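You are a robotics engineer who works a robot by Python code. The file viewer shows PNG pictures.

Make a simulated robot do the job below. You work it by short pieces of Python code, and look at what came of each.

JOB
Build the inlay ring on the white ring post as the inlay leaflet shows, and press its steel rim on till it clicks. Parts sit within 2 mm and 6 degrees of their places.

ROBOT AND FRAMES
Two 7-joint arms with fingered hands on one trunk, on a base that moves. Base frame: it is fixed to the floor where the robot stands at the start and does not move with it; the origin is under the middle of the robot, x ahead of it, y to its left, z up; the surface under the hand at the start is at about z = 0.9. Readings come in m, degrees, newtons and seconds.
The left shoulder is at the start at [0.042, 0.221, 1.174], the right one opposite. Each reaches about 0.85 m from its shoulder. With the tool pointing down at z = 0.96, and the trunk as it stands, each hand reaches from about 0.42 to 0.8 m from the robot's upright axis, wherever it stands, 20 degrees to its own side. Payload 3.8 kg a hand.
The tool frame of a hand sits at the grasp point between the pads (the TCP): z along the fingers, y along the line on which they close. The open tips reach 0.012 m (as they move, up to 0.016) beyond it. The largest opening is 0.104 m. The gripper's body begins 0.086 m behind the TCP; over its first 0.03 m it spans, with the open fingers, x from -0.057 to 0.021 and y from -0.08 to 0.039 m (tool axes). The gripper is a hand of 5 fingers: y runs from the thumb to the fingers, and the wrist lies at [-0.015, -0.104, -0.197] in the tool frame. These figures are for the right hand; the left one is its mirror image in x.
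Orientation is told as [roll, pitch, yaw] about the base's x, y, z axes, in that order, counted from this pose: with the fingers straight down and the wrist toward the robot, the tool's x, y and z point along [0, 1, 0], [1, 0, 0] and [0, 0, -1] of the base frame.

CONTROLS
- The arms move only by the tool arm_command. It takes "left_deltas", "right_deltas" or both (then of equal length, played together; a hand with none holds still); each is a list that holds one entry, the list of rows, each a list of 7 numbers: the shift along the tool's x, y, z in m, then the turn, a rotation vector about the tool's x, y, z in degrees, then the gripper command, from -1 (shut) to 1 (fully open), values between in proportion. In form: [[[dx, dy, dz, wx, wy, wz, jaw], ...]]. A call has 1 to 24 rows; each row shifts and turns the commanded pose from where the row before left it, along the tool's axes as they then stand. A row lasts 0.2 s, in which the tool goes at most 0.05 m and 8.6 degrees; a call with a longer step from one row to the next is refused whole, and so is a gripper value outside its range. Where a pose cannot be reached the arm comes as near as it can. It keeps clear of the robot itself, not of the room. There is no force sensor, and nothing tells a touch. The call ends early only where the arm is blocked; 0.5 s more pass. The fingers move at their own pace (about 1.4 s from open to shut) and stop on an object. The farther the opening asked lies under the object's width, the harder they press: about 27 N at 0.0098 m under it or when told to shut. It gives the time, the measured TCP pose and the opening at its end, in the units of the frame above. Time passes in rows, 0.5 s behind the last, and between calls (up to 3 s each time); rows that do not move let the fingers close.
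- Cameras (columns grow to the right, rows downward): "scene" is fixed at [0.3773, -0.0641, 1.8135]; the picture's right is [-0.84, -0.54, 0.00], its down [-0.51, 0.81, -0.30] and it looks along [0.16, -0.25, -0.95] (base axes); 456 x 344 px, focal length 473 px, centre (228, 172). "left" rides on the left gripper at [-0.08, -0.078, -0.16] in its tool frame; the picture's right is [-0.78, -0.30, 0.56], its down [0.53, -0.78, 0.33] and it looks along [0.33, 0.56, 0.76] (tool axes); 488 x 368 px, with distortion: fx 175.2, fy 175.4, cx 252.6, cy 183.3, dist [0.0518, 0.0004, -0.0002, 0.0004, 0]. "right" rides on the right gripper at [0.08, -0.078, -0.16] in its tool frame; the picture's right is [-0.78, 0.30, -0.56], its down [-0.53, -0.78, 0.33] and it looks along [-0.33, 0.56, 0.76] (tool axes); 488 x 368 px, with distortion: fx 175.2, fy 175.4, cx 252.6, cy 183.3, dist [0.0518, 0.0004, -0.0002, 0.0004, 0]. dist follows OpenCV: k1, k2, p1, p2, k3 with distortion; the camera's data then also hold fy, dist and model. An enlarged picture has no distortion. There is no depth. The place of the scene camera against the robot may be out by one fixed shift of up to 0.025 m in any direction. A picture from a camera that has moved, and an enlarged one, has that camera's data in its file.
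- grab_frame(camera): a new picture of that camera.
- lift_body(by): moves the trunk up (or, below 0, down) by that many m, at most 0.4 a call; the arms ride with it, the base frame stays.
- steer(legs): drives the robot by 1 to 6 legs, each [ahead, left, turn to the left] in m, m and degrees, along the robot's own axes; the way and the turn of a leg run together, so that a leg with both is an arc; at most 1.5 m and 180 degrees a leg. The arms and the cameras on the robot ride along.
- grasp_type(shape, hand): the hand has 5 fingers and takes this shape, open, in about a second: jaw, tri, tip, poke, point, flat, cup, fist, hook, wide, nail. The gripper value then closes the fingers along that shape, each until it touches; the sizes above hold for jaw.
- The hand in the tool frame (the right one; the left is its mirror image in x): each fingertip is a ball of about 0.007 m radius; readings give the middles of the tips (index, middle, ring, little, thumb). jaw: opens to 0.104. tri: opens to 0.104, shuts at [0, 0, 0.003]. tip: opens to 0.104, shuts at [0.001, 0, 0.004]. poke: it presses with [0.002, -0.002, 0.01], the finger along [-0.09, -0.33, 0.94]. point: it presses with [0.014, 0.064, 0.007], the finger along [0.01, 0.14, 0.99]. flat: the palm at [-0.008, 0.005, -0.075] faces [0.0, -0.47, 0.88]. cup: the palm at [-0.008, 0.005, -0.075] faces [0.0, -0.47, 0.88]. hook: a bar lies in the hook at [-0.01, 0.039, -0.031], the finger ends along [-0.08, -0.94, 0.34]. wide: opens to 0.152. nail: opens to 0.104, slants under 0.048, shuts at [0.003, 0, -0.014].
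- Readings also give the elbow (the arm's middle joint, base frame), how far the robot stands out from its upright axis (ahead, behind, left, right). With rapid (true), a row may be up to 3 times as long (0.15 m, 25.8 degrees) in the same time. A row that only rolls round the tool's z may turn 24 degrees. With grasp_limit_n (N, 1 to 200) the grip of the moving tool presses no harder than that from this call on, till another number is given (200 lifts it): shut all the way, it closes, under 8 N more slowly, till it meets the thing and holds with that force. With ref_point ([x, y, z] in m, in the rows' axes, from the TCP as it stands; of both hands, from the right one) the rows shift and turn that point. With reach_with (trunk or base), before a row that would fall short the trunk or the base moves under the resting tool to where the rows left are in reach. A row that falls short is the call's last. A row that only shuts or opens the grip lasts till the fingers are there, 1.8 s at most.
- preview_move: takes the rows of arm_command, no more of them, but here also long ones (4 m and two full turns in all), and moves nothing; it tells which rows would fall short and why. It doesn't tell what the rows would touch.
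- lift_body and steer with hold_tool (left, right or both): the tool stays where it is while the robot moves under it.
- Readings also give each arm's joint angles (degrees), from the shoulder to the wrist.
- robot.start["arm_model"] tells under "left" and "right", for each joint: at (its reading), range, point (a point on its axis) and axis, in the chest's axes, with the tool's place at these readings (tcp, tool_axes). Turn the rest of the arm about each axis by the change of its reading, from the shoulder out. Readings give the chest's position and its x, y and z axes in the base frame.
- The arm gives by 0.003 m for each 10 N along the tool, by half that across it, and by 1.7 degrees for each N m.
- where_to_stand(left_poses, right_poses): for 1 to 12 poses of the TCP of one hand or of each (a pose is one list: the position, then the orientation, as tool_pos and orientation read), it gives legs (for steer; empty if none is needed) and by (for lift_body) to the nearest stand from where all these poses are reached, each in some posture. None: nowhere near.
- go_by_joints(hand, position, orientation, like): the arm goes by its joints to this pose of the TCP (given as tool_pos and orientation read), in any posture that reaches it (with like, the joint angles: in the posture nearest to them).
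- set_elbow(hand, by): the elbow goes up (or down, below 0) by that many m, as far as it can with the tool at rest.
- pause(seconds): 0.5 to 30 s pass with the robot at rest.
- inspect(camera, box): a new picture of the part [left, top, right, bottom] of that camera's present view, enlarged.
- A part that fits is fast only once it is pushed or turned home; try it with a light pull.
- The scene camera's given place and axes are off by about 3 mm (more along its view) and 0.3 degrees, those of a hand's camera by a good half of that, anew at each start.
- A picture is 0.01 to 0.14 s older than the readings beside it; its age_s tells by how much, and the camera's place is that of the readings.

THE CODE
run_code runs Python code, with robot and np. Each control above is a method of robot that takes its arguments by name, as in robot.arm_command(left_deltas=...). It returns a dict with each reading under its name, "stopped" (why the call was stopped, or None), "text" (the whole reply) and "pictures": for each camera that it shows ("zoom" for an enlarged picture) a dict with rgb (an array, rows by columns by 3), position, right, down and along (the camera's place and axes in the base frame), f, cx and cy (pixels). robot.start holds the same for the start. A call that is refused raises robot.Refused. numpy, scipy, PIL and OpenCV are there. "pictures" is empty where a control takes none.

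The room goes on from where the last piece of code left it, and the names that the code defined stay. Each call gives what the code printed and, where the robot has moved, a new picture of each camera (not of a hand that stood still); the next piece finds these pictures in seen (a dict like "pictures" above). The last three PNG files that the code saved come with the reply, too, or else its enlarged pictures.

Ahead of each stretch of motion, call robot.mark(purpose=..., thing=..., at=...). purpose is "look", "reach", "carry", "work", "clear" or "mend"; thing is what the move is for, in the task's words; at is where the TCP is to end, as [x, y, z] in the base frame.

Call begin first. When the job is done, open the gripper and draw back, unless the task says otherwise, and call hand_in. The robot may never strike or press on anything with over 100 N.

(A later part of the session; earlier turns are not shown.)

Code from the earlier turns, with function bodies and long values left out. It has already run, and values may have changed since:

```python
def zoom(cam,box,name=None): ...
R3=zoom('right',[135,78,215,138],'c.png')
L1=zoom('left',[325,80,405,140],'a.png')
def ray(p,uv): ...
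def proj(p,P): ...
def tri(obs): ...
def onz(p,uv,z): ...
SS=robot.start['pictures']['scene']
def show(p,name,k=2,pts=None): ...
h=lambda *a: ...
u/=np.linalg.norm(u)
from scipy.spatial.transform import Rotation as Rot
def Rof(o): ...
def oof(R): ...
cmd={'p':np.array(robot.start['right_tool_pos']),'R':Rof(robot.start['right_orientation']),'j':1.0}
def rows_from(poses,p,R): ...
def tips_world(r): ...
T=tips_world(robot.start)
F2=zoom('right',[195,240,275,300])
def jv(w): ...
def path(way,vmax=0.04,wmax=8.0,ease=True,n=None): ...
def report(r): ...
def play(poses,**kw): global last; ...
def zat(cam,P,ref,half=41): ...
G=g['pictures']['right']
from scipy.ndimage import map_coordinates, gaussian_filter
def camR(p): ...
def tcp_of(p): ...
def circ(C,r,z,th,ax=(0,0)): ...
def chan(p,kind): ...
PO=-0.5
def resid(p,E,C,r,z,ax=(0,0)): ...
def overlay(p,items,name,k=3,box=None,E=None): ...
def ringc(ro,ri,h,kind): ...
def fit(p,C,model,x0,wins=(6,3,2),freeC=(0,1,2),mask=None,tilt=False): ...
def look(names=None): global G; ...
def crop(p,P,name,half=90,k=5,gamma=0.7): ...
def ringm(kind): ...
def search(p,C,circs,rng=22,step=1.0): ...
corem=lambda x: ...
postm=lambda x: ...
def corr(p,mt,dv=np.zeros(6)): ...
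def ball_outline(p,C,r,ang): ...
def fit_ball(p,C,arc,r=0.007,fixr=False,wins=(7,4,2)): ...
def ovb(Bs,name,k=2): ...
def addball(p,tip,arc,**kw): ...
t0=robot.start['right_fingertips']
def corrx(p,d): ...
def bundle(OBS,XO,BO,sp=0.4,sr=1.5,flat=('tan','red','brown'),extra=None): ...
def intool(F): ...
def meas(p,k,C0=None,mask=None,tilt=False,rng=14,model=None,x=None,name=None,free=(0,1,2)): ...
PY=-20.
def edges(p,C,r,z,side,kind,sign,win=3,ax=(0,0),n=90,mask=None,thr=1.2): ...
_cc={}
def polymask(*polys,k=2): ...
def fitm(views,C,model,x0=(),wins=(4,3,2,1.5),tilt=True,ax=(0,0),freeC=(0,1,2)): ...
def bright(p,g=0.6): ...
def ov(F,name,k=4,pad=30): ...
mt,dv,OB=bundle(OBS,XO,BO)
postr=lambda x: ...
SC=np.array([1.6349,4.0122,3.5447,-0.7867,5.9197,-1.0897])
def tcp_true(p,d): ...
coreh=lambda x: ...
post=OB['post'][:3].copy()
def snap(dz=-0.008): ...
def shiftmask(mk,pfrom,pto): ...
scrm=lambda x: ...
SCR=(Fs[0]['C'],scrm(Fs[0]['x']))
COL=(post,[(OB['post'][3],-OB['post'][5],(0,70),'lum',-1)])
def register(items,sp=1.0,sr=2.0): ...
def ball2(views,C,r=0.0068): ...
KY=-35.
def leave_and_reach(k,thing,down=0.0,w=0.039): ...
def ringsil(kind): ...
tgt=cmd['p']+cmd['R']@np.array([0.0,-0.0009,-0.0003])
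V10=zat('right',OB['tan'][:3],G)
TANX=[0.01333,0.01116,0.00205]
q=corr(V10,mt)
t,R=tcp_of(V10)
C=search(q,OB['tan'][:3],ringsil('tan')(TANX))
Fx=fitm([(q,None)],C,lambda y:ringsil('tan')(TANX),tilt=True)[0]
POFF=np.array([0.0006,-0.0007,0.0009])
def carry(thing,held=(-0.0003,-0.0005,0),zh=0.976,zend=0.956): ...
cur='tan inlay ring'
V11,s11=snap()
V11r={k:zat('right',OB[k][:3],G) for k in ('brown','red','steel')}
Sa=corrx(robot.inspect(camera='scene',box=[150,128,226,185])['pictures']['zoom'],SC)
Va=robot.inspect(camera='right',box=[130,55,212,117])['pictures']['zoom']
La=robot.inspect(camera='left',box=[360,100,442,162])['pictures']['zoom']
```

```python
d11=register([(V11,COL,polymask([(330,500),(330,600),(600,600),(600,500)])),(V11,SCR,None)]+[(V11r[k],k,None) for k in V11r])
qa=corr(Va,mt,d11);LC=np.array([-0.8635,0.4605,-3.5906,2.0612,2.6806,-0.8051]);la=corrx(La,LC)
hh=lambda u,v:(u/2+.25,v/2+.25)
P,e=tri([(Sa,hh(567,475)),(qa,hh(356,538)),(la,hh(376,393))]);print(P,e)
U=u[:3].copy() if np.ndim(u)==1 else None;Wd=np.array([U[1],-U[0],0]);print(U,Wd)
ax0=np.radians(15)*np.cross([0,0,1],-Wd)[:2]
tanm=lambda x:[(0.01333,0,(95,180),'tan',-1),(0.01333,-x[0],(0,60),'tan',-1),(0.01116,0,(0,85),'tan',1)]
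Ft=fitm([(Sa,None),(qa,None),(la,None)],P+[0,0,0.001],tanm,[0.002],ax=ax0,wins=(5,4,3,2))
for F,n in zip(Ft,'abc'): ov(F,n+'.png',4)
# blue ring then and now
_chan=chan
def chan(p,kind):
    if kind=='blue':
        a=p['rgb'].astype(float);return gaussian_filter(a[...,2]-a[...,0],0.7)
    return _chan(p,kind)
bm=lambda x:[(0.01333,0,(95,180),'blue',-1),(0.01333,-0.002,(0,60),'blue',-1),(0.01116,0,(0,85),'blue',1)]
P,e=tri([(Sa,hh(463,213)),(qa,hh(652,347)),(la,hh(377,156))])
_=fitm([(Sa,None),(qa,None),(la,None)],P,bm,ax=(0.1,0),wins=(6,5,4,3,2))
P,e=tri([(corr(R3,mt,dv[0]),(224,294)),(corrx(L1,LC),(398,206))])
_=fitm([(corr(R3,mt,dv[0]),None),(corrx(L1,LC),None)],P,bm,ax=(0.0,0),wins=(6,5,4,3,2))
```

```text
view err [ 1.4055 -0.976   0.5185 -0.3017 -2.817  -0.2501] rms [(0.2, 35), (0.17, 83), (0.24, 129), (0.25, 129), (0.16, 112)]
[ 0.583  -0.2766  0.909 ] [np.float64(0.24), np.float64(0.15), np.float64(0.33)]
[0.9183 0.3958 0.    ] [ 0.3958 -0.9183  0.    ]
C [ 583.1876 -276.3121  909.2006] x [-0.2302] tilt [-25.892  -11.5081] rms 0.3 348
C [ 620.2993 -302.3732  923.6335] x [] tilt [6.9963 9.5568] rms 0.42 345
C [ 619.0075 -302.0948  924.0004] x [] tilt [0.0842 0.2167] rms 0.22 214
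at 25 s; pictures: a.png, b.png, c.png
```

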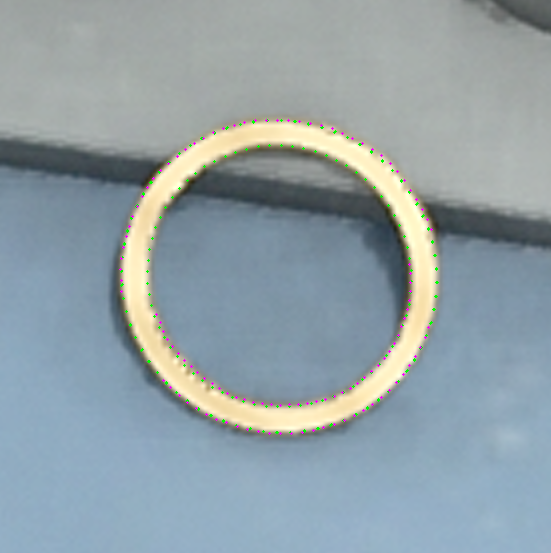

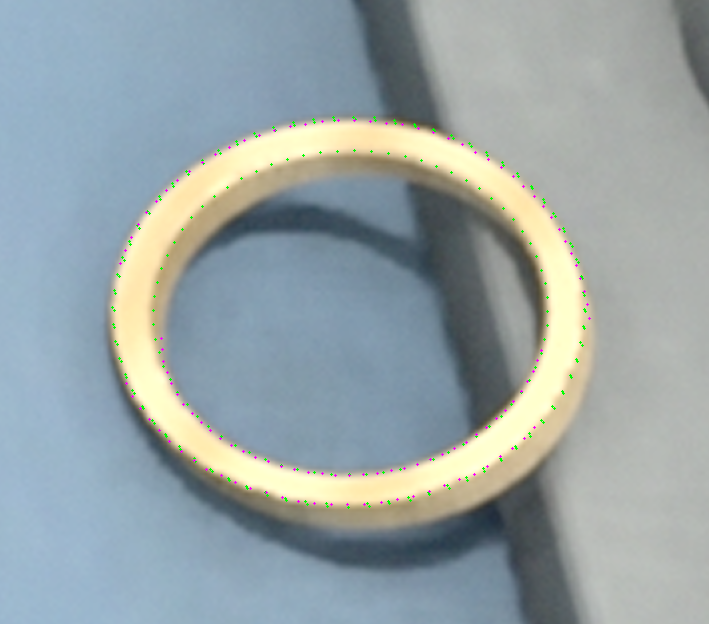

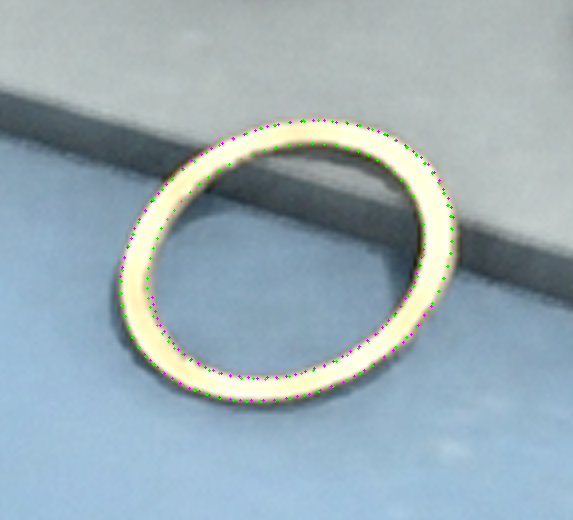

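```python
TC=Ft[0]['C'].copy();Tax=Ft[0]['ax'].copy();Tq=Rot.from_rotvec([*Tax,0]).as_matrix();Tn=Tq[:,2]
yawt=np.degrees(np.arctan2(-Tax[1],-Tax[0]));print(yawt,Tn,np.degrees(np.linalg.norm(Tax)))
Qg=Tq@Rof([0,0,yawt]);print(oof(Qg))
print(robot.preview_move(right_deltas=[rows_from([(cmd['p']+[0.03,0.02,0.015],cmd['R'],0),(TC+0.06*Tn,Qg,0),(TC-0.012*Tn,Qg,0),(TC+0.05*Tn,Qg,0),(post+[0,0,0.03],Rof([0,0,0]),0),(post+[0,0,0.0],Rof([0,0,0]),0)],cmd['p'],cmd['R'])])['text'])
# tray edge and heights
O=np.array([0.5786,-0.31755,0]);uw=lambda P:np.array([(P-O)@U,(P-O)@Wd,P[2]])*1000
print('ring',uw(TC))
for z in (0.907,0.909,0.911):
    print(z,'top edge',uw(onz(Sa,hh(300,383),z)),uw(onz(qa,hh(330,205),z)),uw(onz(la,hh(650,423),z)))
for z in (0.900,0.901,0.902):
    print(z,'foot',uw(onz(Sa,hh(300,403),z)),uw(onz(qa,hh(300,210),z)),uw(onz(la,hh(650,455),z)),'table edge',uw(onz(Sa,hh(300,662),z)),uw(onz(la,hh(300,588),z)))
```

```text
23.963451180775337 [-0.1928  0.4337  0.8802] 28.334248375802733
[-28.3342   0.      23.9635]
every row is in reach
right fingertips at the last pose, as now bent (base frame): [[0.42, -0.378, 0.944], [0.42, -0.394, 0.944], [0.41, -0.411, 1.007], [0.41, -0.423, 1.013], [0.41, -0.386, 0.944]]
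ring [ 20.535  -36.0545 909.2006]
0.907 top edge [ 68.1221 -26.4394 907.    ] [ 73.5023 -27.5001 907.    ] [-20.6907 -24.8705 907.    ]
0.909 top edge [ 67.7934 -27.0746 909.    ] [ 71.3118 -28.2432 909.    ] [-21.1379 -25.9796 909.    ]
0.911 top edge [ 67.4646 -27.7098 911.    ] [ 69.1213 -28.9862 911.    ] [-21.585  -27.0888 911.    ]
0.9 foot [ 68.5931 -27.7515 900.    ] [ 79.1944 -28.8824 900.    ] [-22.5617 -26.8435 900.    ] table edge [ 59.9266 -72.838  900.    ] [ 10.8872 -72.896  900.    ]
0.901 foot [ 68.4295 -28.0652 901.    ] [ 78.1075 -29.2372 901.    ] [-22.778  -27.3856 901.    ] table edge [ 59.7724 -73.1026 901.    ] [ 10.5998 -73.3402 901.    ]
0.902 foot [ 68.2659 -28.379  902.    ] [ 77.0205 -29.592  902.    ] [-22.9943 -27.9277 902.    ] table edge [ 59.6182 -73.3672 902.    ] [ 10.3124 -73.7844 902.    ]
at 25 s; pictures: scene
```

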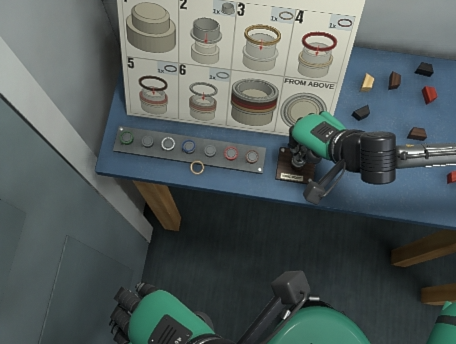

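```python
robot.mark(purpose='mend',thing='tan inlay ring',at=[float(x) for x in TC-0.008*Tn])
r=robot.grasp_type(shape='nail',hand='right');cmd['j']=1.0;report(r)
hv=TC+0.028*Tn
m=cmd['p']+0.45*(hv-cmd['p']);m[2]=0.982
Qm=cmd['R']@Rot.from_rotvec(0.5*Rot.from_matrix(cmd['R'].T@Qg).as_rotvec()).as_matrix()
r=play(path([(m,Qm,jv(0.06)),(hv,Qg,jv(0.040))],vmax=0.03,wmax=7),grasp_limit_n=5)
look();t,R=tcp_of(G)
V12=zat('right',t+R@np.array([0,0,0.0]),G,50);show(bright(V12,0.7),'a.png')
S12=corrx(zat('scene',t+[0.004,-0.003,0],SS,38),SC);show(bright(S12,0.7),'b.png')
GL=robot.grab_frame(camera='left')['pictures']['left'];L12=corrx(zat('left',t,GL),LC);show(bright(L12,0.7),'c.png')
```

```text
t 26.2 stopped None pos [0.4164, -0.3863, 0.9786] ori [0.1, -0.2, -20.1] w 0.0948
 meas-cmd mm [-0.1995  0.3248  2.6   ] cmd [ 0.4166 -0.3866  0.976 ]
 tips [[0.0011, 0.0548, 0.0037], [-0.0093, -0.005, -0.0449], [-0.0249, -0.0058, -0.0583], [-0.0378, -0.0078, -0.0641], [-0.0002, -0.0574, 0.0024]]
 joints [46.0, 105.6, -44.3, 132.6, 62.7, -58.8, 64.3] chest [0.0029, -0.0002, 1.1793] base [-0.0033, -0.0012, -0.0]
t 28.8 stopped None pos [0.5784, -0.2642, 0.9341] ori [-28.4, 0.1, 24.2] w 0.0406
 meas-cmd mm [ 0.6098 -0.0316  0.254 ] cmd [ 0.5778 -0.2642  0.9338]
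 tips [[0.0026, 0.0256, -0.0146], [-0.0081, -0.0039, -0.0483], [-0.0253, -0.0063, -0.0565], [-0.0361, -0.0074, -0.0625], [0.0022, -0.0271, -0.0161]]
 joints [55.1, 53.0, -50.0, 108.2, 32.8, -73.6, 12.3] chest [0.0028, -0.0002, 1.1793] base [-0.0033, -0.0012, -0.0]
settled [ 0.5775 -0.2651  0.9342] [-28.4896   0.2544  23.9931] minus cmd [-0.261  -0.9621  0.3193]
at 29 s; pictures: scene, right, a.png, b.png, c.png
```

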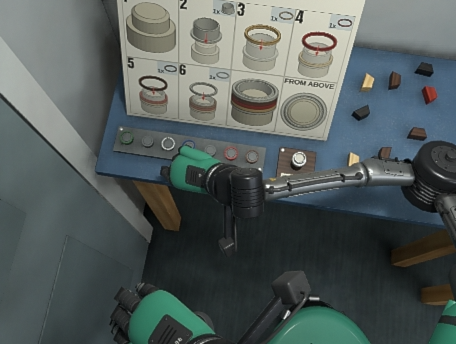

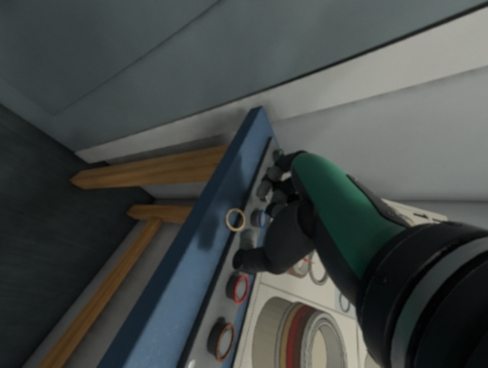

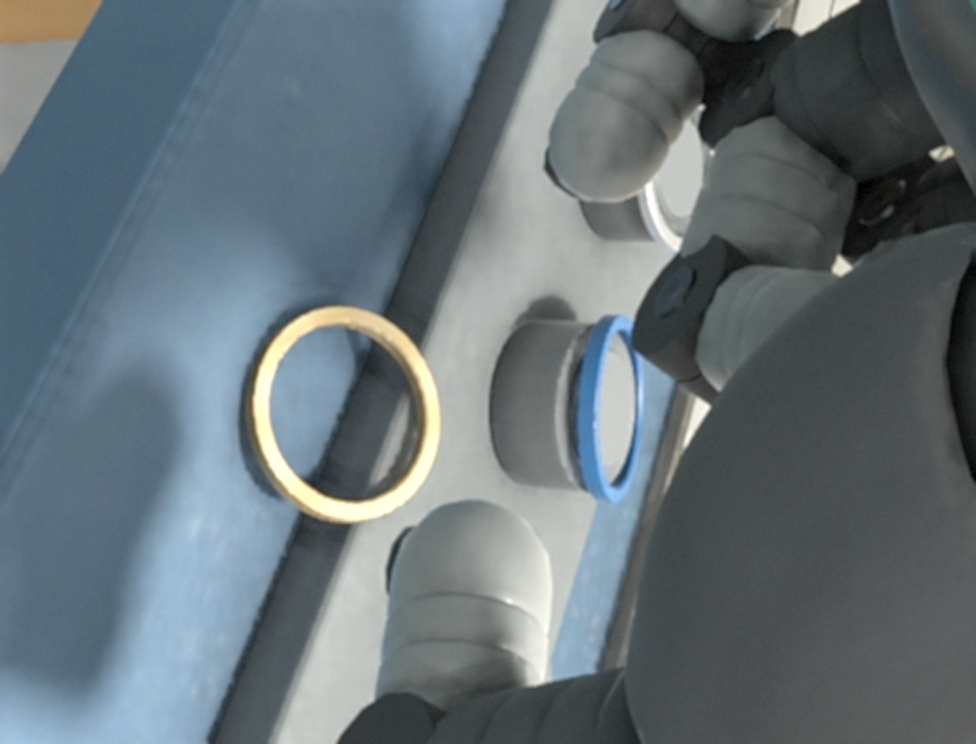

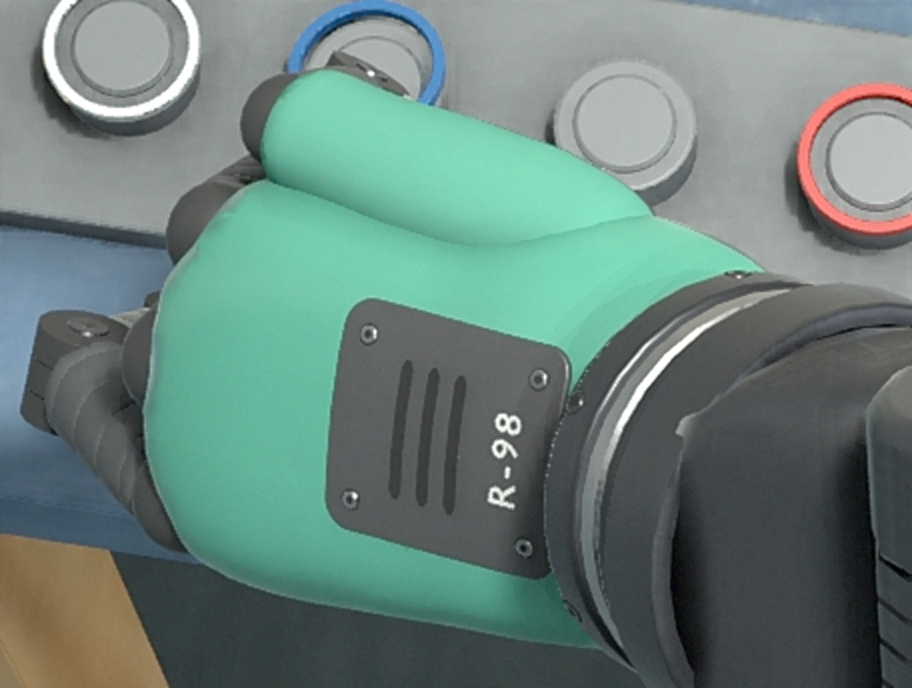

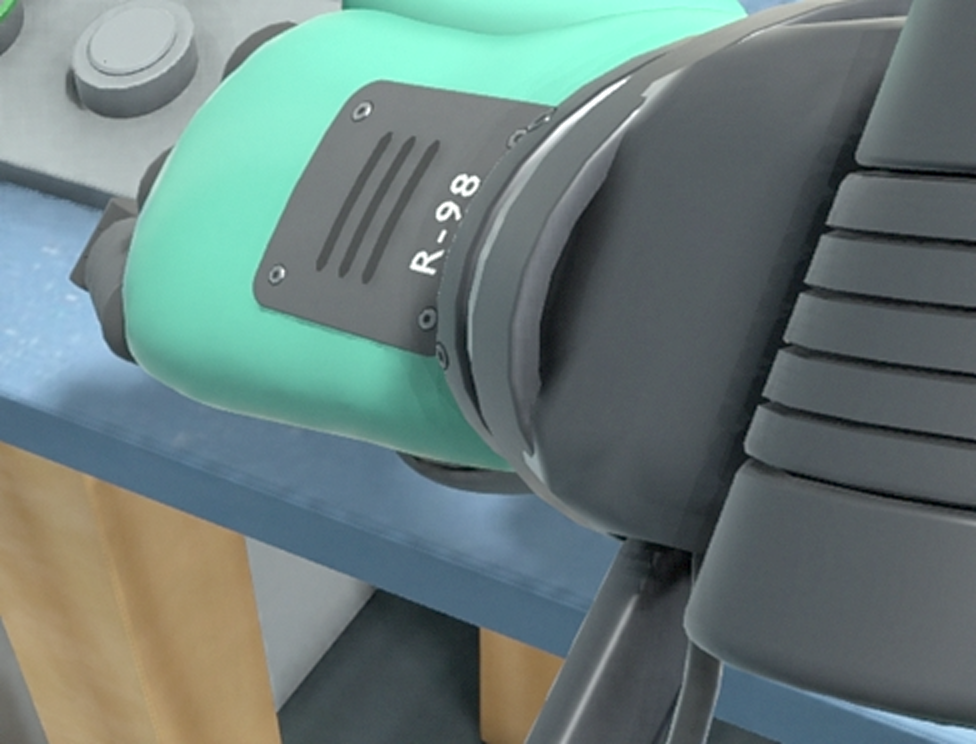

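```python
tp=np.array(last['right_fingertips'])
Ni=zat('right',t+R@tp[0],G,20);Nt=zat('right',t+R@tp[4],G,20)
show(bright(Ni,0.6),'a.png');show(bright(Nt,0.6),'b.png')
Bi=addball(corr(Ni,mt)|{'position':Ni['position'],'right':Ni['right'],'down':Ni['down'],'along':Ni['along']},tp[0],[(10,100),(175,215)],wins=(12,8,4))
Bt=addball(Nt,tp[4],[(235,365)],wins=(12,8,4))
crop(F2,T[4],'c.png',110,4,0.7)
```

```text
tip [ 0.0026  0.0256 -0.0146] seen-reading mm [ 0.1148  0.237  -0.1082] r 6.65 rms 0.75
tip [ 0.0022 -0.0271 -0.0161] seen-reading mm [0.2438 0.0309 0.1224] r 7.85 rms 0.67
at 29 s; pictures: a.png, b.png, c.png
```

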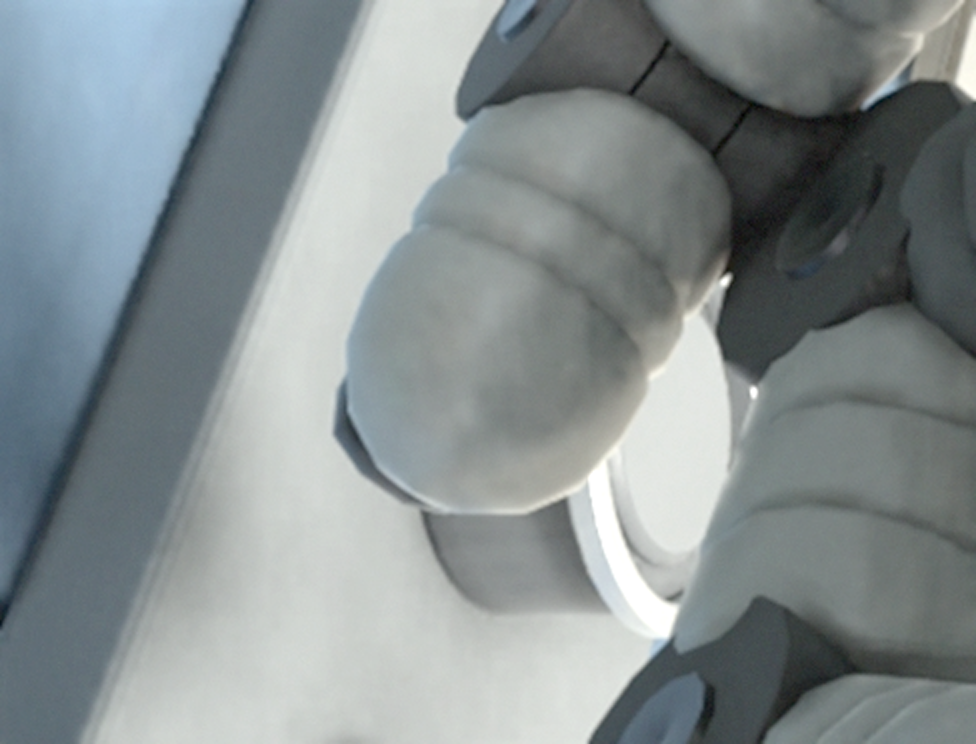

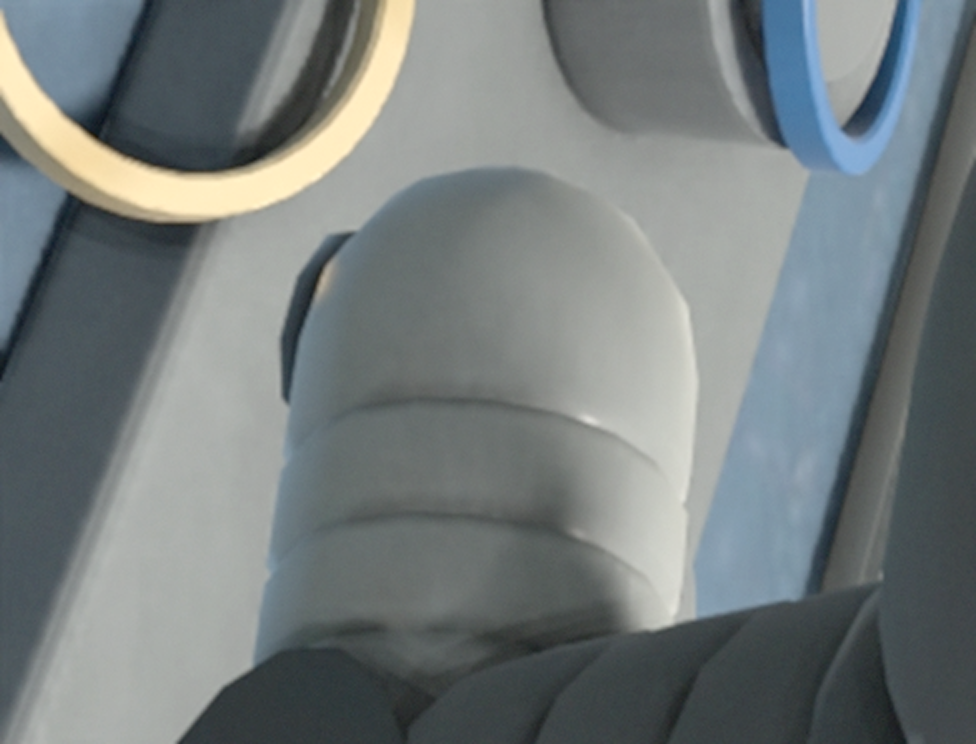

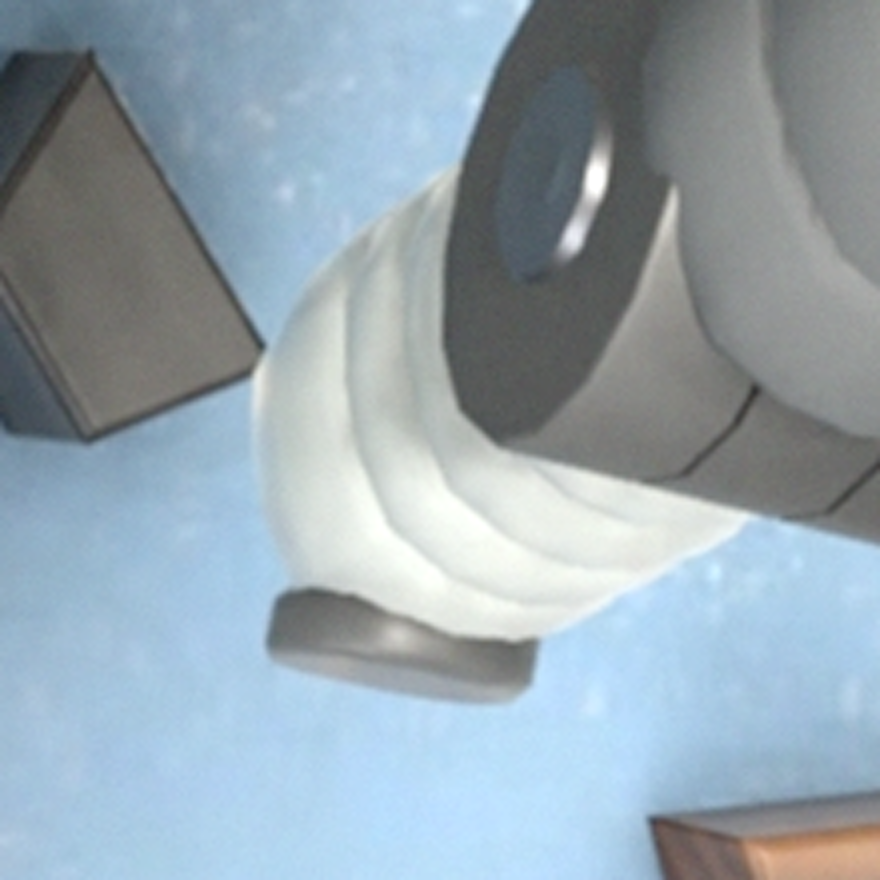

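```python
def toolray(p,uv):
    t,R=tcp_of(p);o,d=ray(p,uv);return R.T@(o-t)*1000,R.T@d
def onx(p,uv,x):
    o,d=toolray(p,uv);return o+d*(x-o[0])/d[0]
ci=Bi['tool']*1000;ct=Bt['tool']*1000;print(ci,ct)
for s in (30,45,55,65,75,85,95):
    a=np.radians(s);t,R=tcp_of(Nt)
    di=proj(Ni,t+R@(ci+10*np.array([0,np.sin(a),-np.cos(a)]))/1000)[0]-proj(Ni,t+R@ci/1000)[0]
    dt=proj(Nt,t+R@(ct+10*np.array([0,-np.sin(a),-np.cos(a)]))/1000)[0]-proj(Nt,t+R@ct/1000)[0]
    print(s,'index',2*di,'thumb',2*dt)
print('index nail')
for uv in [(345,380),(335,430),(358,473),(420,507)]:
    print(uv,[(dx,np.round((onx(Ni,hh(*uv),ci[0]+dx)-ci)[1:],1)) for dx in (-2,0,2,3.5,5)])
print('thumb nail')
for uv in [(355,232),(330,236),(300,280),(282,340),(288,400)]:
    print(uv,[(dx,np.round((onx(Nt,hh(*uv),ct[0]+dx)-ct)[1:],1)) for dx in (0,2,3.5,5,6)])
print('jaw-open thumb nail');c0=np.array(t0[4])*1000
for uv in [(311,505),(310,530),(440,530),(435,552)]:
    print(uv,[(dx,np.round((onx(F2,hh(*uv),c0[0]+dx)-c0)[1:],1)) for dx in (-5,-3,0,3,5)])
```

```text
[  2.7148  25.837  -14.7082] [  2.4438 -27.0691 -15.9776]
30 index [ 146.0184 -147.8454] thumb [ 86.3257 106.561 ]
45 index [ 135.2998 -172.3734] thumb [ 44.8628 165.3003]
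55 index [ 123.1135 -181.9392] thumb [ 15.3178 197.9456]
65 index [ 107.425  -185.8695] thumb [-14.5184 224.0371]
75 index [  88.7835 -184.1862] thumb [-43.5933 242.7396]
85 index [  67.7961 -177.0698] thumb [-70.9142 253.5331]
95 index [  45.1052 -164.8395] thumb [-95.5916 256.2189]
index nail
(345, 380) [(-2, array([ 7.2, 17.8])), (0, array([ 4.4, 13.8])), (2, array([1.6, 9.7])), (3.5, array([-0.5,  6.7])), (5, array([-2.6,  3.6]))]
(335, 430) [(-2, array([ 3.8, 17. ])), (0, array([ 1.1, 13. ])), (2, array([-1.6,  8.9])), (3.5, array([-3.6,  5.9])), (5, array([-5.6,  2.9]))]
(358, 473) [(-2, array([-0.1, 13.1])), (0, array([-2.7,  9.2])), (2, array([-5.3,  5.2])), (3.5, array([-7.3,  2.3])), (5, array([-9.2, -0.7]))]
(420, 507) [(-2, array([-4.5,  6. ])), (0, array([-7. ,  2.3])), (2, array([-9.4, -1.5])), (3.5, array([-11.3,  -4.3])), (5, array([-13.2,  -7.2]))]
thumb nail
(355, 232) [(0, array([ 8.2, 15.4])), (2, array([ 6.7, 11.3])), (3.5, array([5.5, 8.3])), (5, array([4.4, 5.2])), (6, array([3.6, 3.2]))]
(330, 236) [(0, array([ 8.3, 17.5])), (2, array([ 6.8, 13.4])), (3.5, array([ 5.6, 10.3])), (5, array([4.5, 7.2])), (6, array([3.7, 5.2]))]
(300, 280) [(0, array([ 6.5, 18.8])), (2, array([ 5. , 14.7])), (3.5, array([ 3.9, 11.6])), (5, array([2.8, 8.5])), (6, array([2. , 6.4]))]
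(282, 340) [(0, array([ 3.7, 18.5])), (2, array([ 2.3, 14.4])), (3.5, array([ 1.3, 11.3])), (5, array([0.2, 8.2])), (6, array([-0.5,  6.1]))]
(288, 400) [(0, array([ 0.8, 16.1])), (2, array([-0.5, 12. ])), (3.5, array([-1.5,  8.9])), (5, array([-2.5,  5.9])), (6, array([-3.2,  3.8]))]
jaw-open thumb nail
(311, 505) [(-5, array([-5.5, 20.1])), (-3, array([-5.8, 15.8])), (0, array([-6.3,  9.4])), (3, array([-6.8,  3. ])), (5, array([-7.1, -1.3]))]
(310, 530) [(-5, array([-7.2, 18.7])), (-3, array([-7.5, 14.4])), (0, array([-8.,  8.])), (3, array([-8.4,  1.6])), (5, array([-8.7, -2.6]))]
(440, 530) [(-5, array([-5.5, -2.4])), (-3, array([-5.8, -6.1])), (0, array([ -6.3, -11.8])), (3, array([ -6.8, -17.4])), (5, array([ -7.2, -21.2]))]
(435, 552) [(-5, array([-6.9, -2.7])), (-3, array([-7.2, -6.5])), (0, array([ -7.7, -12.1])), (3, array([ -8.1, -17.7])), (5, array([ -8.4, -21.5]))]
at 29 s; pictures: none, as the robot has not moved
```

```python
def ringtop(kind,ro=0.01333,ri=0.01116,h=0.0021):
    return [(ro,0,(95,180),kind,-1),(ro,-h,(0,60),kind,-1),(ri,0,(0,85),kind,1)]
def edges_side_fix(p,C,ax):
    # azimuth of the camera in the tilted ring's own frame
    Q=Rot.from_rotvec([ax[0],ax[1],0]).as_matrix();v=Q.T@(np.array(p['position'])-C);return np.arctan2(v[1],v[0])
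import inspect as _i
def edges(p,C,r,z,side,kind,sign,win=3,ax=(0,0),n=90,mask=None,thr=1.2):
    key=(id(p['rgb']),kind)
    if key not in _cc: _cc[key]=(p['rgb'],[gaussian_filter(np.log(p['rgb'][...,c].astype(float)+25)*80,0.7) for c in range(3)] if kind=='rgb' else [chan(p,kind)])
    ims=_cc[key][1];im=ims[0];az=edges_side_fix(p,C,ax)
    th=np.arange(n)*2*np.pi/n;rel=(np.degrees(th)+180)%360-180
    k={'near':abs(rel)<80,'far':abs(rel)>100,'all':rel>-999}[side] if isinstance(side,str) else (abs(rel)>=side[0])&(abs(rel)<=side[1])
    th=th[k]+az
    uv=proj(p,circ(C,r,z,th,ax));tg=proj(p,circ(C,r,z,th+1e-3,ax))-uv;nr=np.stack([tg[:,1],-tg[:,0]],1);nr/=np.linalg.norm(nr,axis=1)[:,None]
    c0=proj(p,circ(C,0,z,th[:1],ax))[0];nr*=np.sign(((uv-c0)*nr).sum(1))[:,None]
    s=np.arange(-win-1,win+1.01,0.25);out=[]
    for a,q,m in zip(th,uv,nr):
        xy=q+s[:,None]*m
        if xy.min()<1 or xy[:,0].max()>im.shape[1]-2 or xy[:,1].max()>im.shape[0]-2: continue
        if mask is not None and mask(q): continue
        tt=np.array([-m[1],m[0]])
        gs=[np.gradient(sum(map_coordinates(I,[xy[:,1]+PO+e*tt[1],xy[:,0]+PO+e*tt[0]],order=3,prefilter=False) for e in(-1,0,1))/3,0.25) for I in ims]
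        gr=np.sqrt(sum(g*g for g in gs)/3) if kind=='rgb' else (gs[0]*sign if sign else abs(gs[0]))
        i=4+np.argmax(gr[4:-4])
        if gr[i]<thr or gr[i]<gr[i-1] or gr[i]<gr[i+1]: continue
        d=s[i]+0.25*0.5*(gr[i-1]-gr[i+1])/(gr[i-1]-2*gr[i]+gr[i+1]-1e-9)
        out.append((a,*(q+d*m),*m))
    return np.array(out).reshape(-1,5)
topface=lambda kind:(lambda _:[(0.01333,0,(90,180),kind,-1),(0.01116,0,(0,90),kind,1),(0.01333,-0.00205,(0,70),kind,-1)])
Z12=zat('right',TC,G);q=corr(Z12,mt);t,R=tcp_of(Z12)
Ft=fitm([(Sa,None),(qa,None),(la,None)],TC,topface('tan'),ax=Tax,wins=(4,3,2));TC=Ft[0]['C'];Tax=Ft[0]['ax']
F=fitm([(q,None)],TC,topface('tan'),ax=Tax,tilt=False,wins=(10,7,4,2))[0];ov(F,'a.png',5)
print('in tool by picture',R.T@(F['C']-t)*1000,'by world',R.T@(TC-t)*1000)
Vr={k:zat('right',OB[k][:3],G) for k in ('red','brown')}
d12=register([(Vr[k],k,None) for k in Vr]);tt,RR_=tcp_true(Z12,d12);print('registered',RR_.T@(TC-tt)*1000)
```

```text
C [ 583.2422 -276.2416  909.0675] x [] tilt [-25.4378 -11.3069] rms 0.32 370
C [ 583.1211 -276.2741  908.5527] x [] tilt [-25.4378 -11.3069] rms 0.22 113
in tool by picture [ 1.2694  0.6911 28.4493] by world [ 1.0064  0.8127 28.0057]
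view err [ 0.3324 -0.2965 -0.0574  2.1674 -2.8617 -2.3597] rms [(0.39, 129), (0.51, 129)]
registered [ 1.3155  0.5703 27.7646]
at 29 s; pictures: a.png
```

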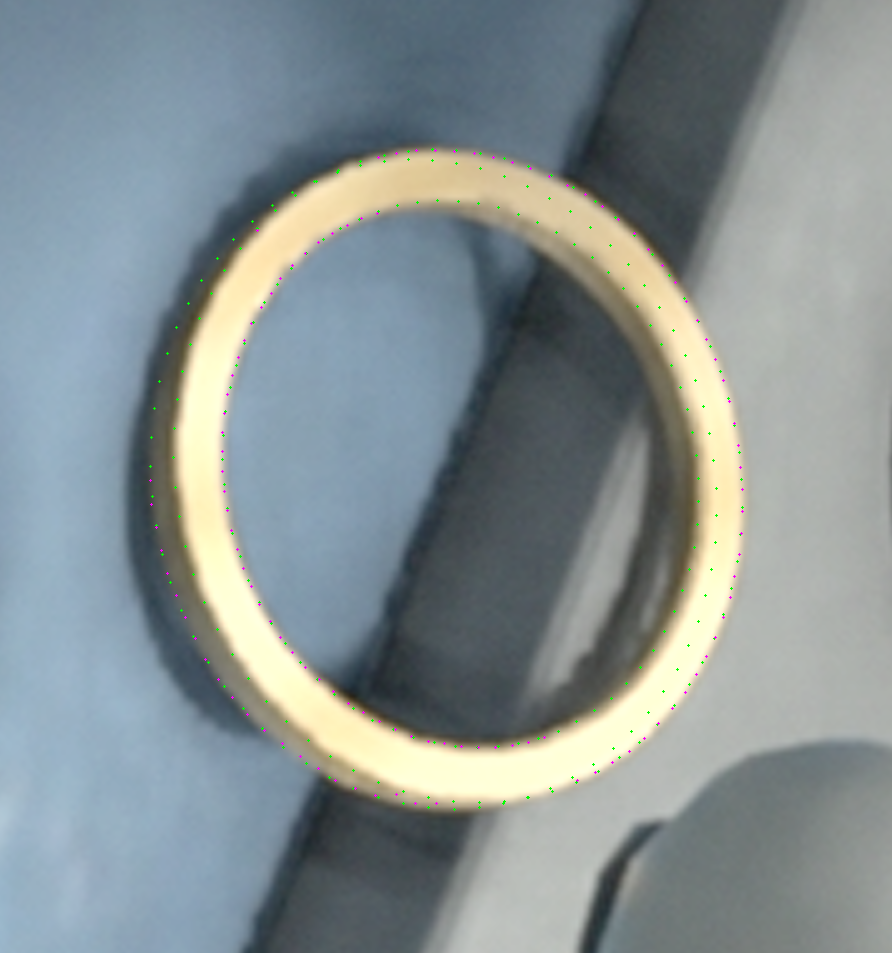

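```python
NG=np.array([0.0019,-0.0004,-0.0096])
tgt=cmd['p']+cmd['R']@(np.array([0.0013,0.00065,0.0281])-NG)
r=play(path([(tgt,cmd['R'],jv(0.034))],vmax=0.009))
look();Z13=zat('right',TC,G);q=corr(Z13,mt);t,R=tcp_of(Z13);show(bright(Z13,0.7),'b.png')
F=fitm([(q,None)],TC,topface('tan'),ax=Tax,tilt=False,wins=(10,7,4,2))[0];ov(F,'a.png',5)
print('in tool by picture',R.T@(F['C']-t)*1000,'by world',R.T@(TC-t)*1000)
```

```text
t 30.4 stopped None pos [0.5867, -0.2799, 0.9026] ori [-28.4, 0.1, 24.2] w 0.0351
 meas-cmd mm [0.4685 0.6752 1.6525] cmd [ 0.5862 -0.2806  0.9009]
 tips [[0.0026, 0.0233, -0.0136], [-0.0091, -0.0042, -0.0473], [-0.0251, -0.0068, -0.0556], [-0.0371, -0.0095, -0.0608], [0.0009, -0.0248, -0.0155]]
 joints [52.2, 53.4, -50.7, 104.6, 31.1, -67.9, 11.8] chest [0.003, -0.0003, 1.1793] base [-0.0033, -0.0012, -0.0]
settled [ 0.5865 -0.2795  0.9011] [-28.3551   0.096   24.023 ] minus cmd [0.3112 1.0464 0.1889]
C [ 584.1382 -275.0916  908.2045] x [] tilt [-25.4378 -11.3069] rms 0.23 119
in tool by picture [ 1.0715 -0.4015 -8.6093] by world [ 0.0592 -1.6896 -9.0412]
at 30 s; pictures: scene, right, b.png, a.png
```

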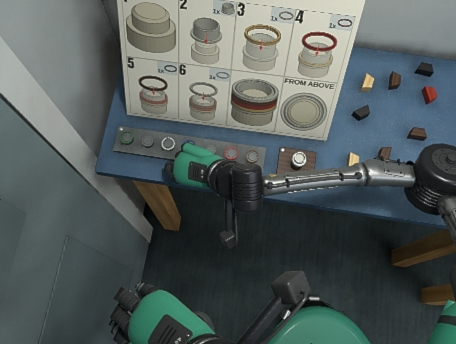

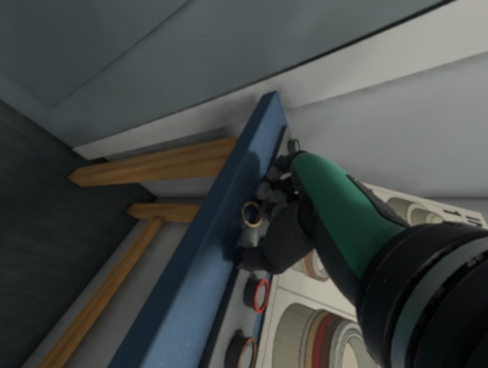

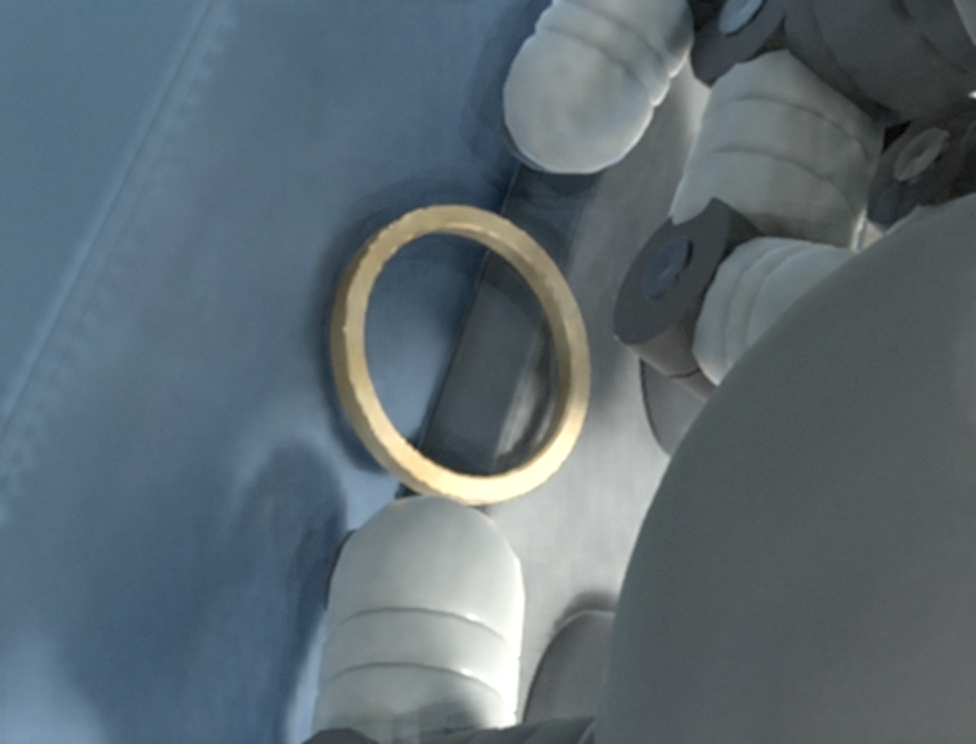

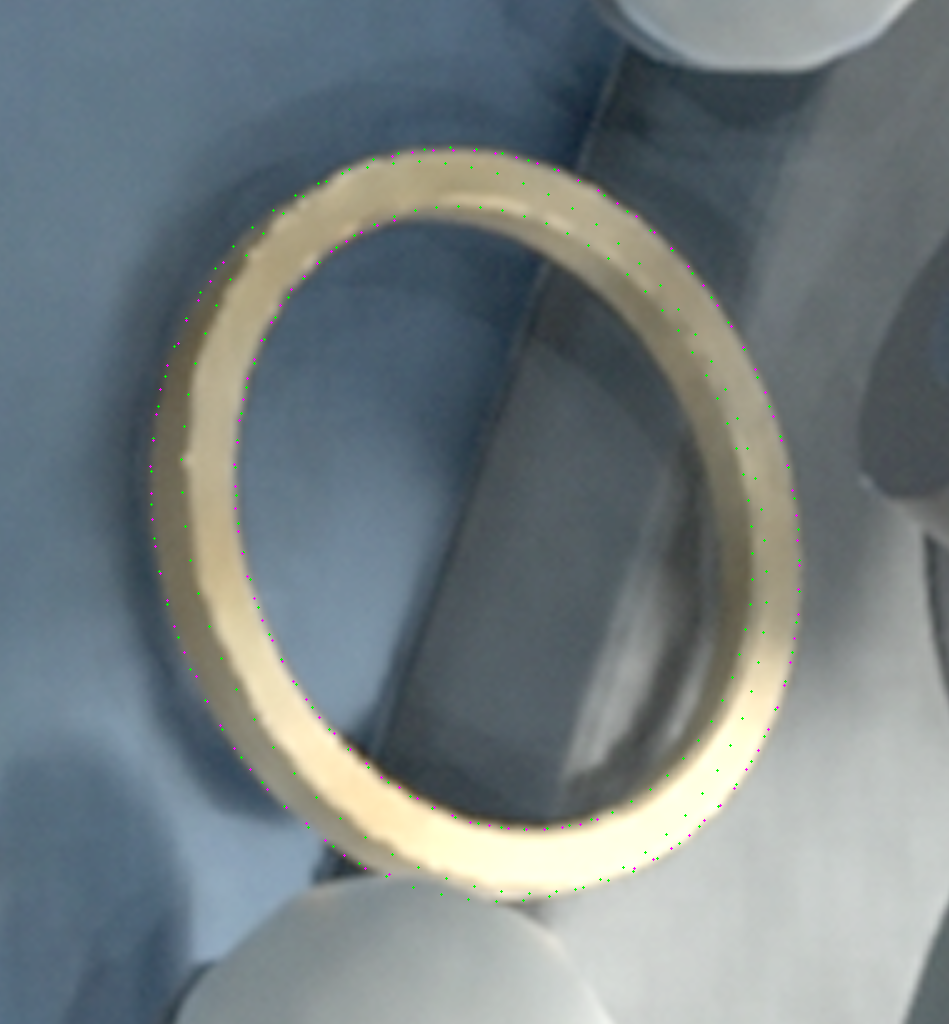

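```python
r=play([(cmd['p'],cmd['R'],-1)],grasp_limit_n=4)
look();Z14=zat('right',TC,G);q=corr(Z14,mt);t,R=tcp_of(Z14);show(bright(Z14,0.7),'b.png')
F=fitm([(q,None)],F['C'],topface('tan'),ax=Tax,tilt=True,wins=(8,5,3,2))[0];ov(F,'a.png',5)
print('in tool by picture',R.T@(F['C']-t)*1000)
```

```text
t 31.7 stopped None pos [0.5864, -0.2795, 0.9031] ori [-28.4, 0.0, 24.2] w 0.0206
 meas-cmd mm [0.1685 1.0752 2.1525] cmd [ 0.5862 -0.2806  0.9009]
 tips [[0.0024, 0.017, -0.0131], [-0.0089, -0.0043, -0.0506], [-0.0248, -0.0071, -0.0572], [-0.0355, -0.0084, -0.0649], [0.0018, -0.0202, -0.0154]]
 joints [52.2, 53.4, -50.7, 104.7, 31.1, -68.0, 11.9] chest [0.0028, -0.0001, 1.1793] base [-0.0033, -0.0012, -0.0]
settled [ 0.5863 -0.2791  0.9017] [-28.3582   0.0729  24.0337] minus cmd [0.0702 1.4826 0.7285]
C [ 584.2451 -275.4133  907.7587] x [] tilt [-25.9126 -11.3264] rms 0.2 96
in tool by picture [ 0.8051 -0.3875 -7.3463]
at 32 s; pictures: scene, right, b.png, a.png
```

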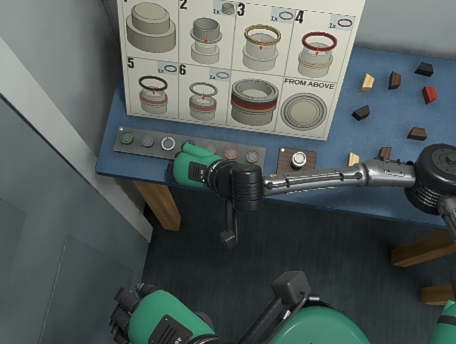

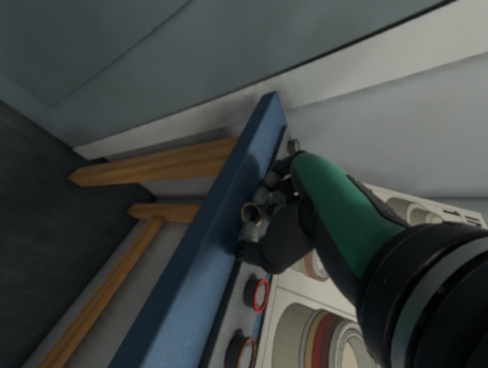

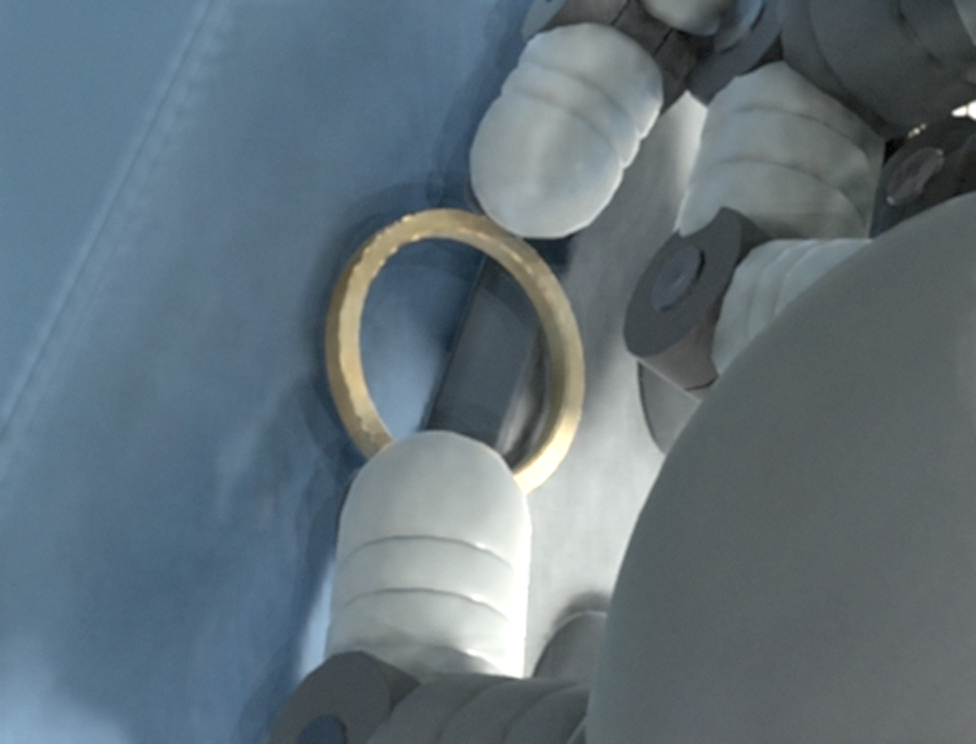

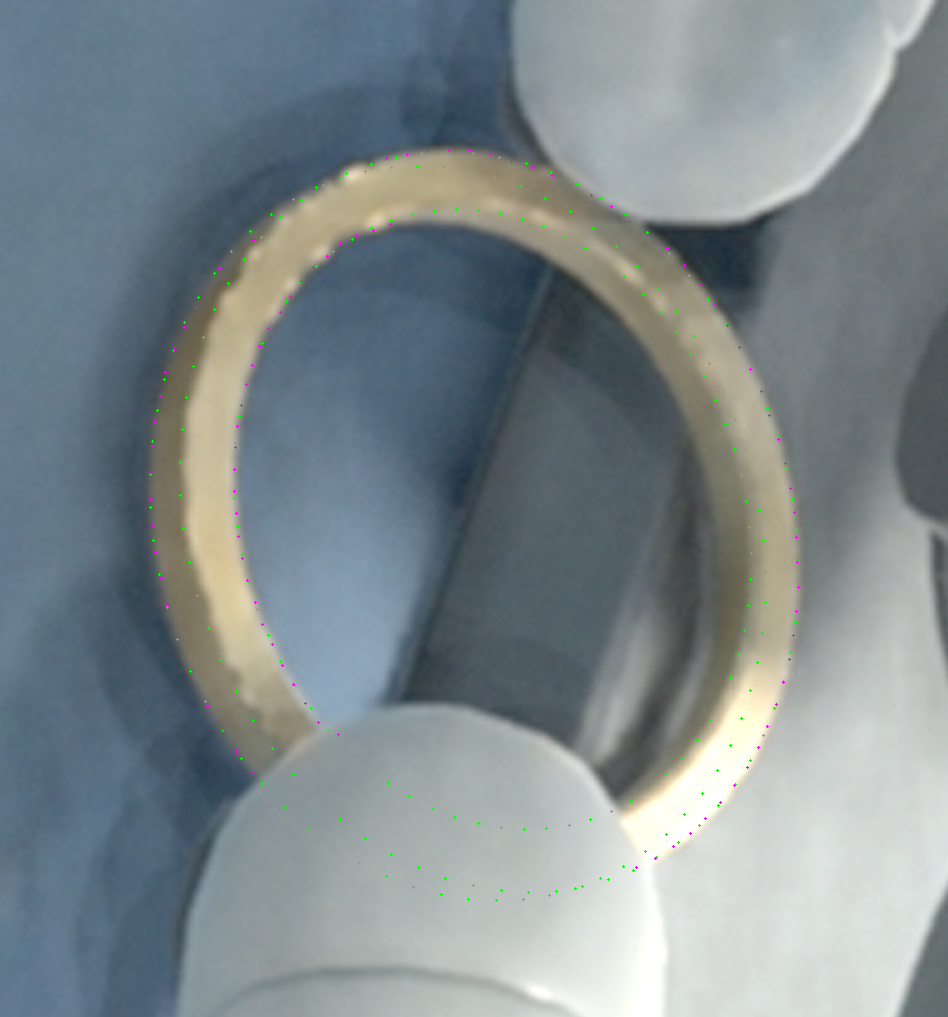

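```python
def balls(p,r,arcs=([(10,100),(175,215)],[(200,350)])):
    tp=np.array(r['right_fingertips']);q=corr(p,mt);t,R=tcp_of(p);out=[]
    for tip,arc,rad in zip((tp[0],tp[4]),arcs,(0.00665,0.00785)):
        B=fit_ball(q,t+R@(tip+[-0.0007,0,-0.0003]),arc,r=rad,fixr=True,wins=(6,4,2));B['tool']=R.T@(B['C']-t)*1000;out.append(B);print('ball',B['tool'],'reading',tip*1000,'rms',round(B['rms'],2))
    return out
Bs=balls(Z14,last);ovb(Bs,'a.png')
crop(corr(Z14,mt),t+R@np.array([0.001,-0.017,-0.010]),'b.png',70,6,0.6)
crop(corr(Z14,mt),t+R@np.array([0.001,0.015,-0.010]),'c.png',60,7,0.6)
```

```text
ball [  2.4626  17.1907 -13.1174] reading [  2.4  17.  -13.1] rms 0.77
ball [  2.3138 -19.4565 -15.3392] reading [  1.8 -20.2 -15.4] rms 0.66
at 32 s; pictures: a.png, b.png, c.png
```

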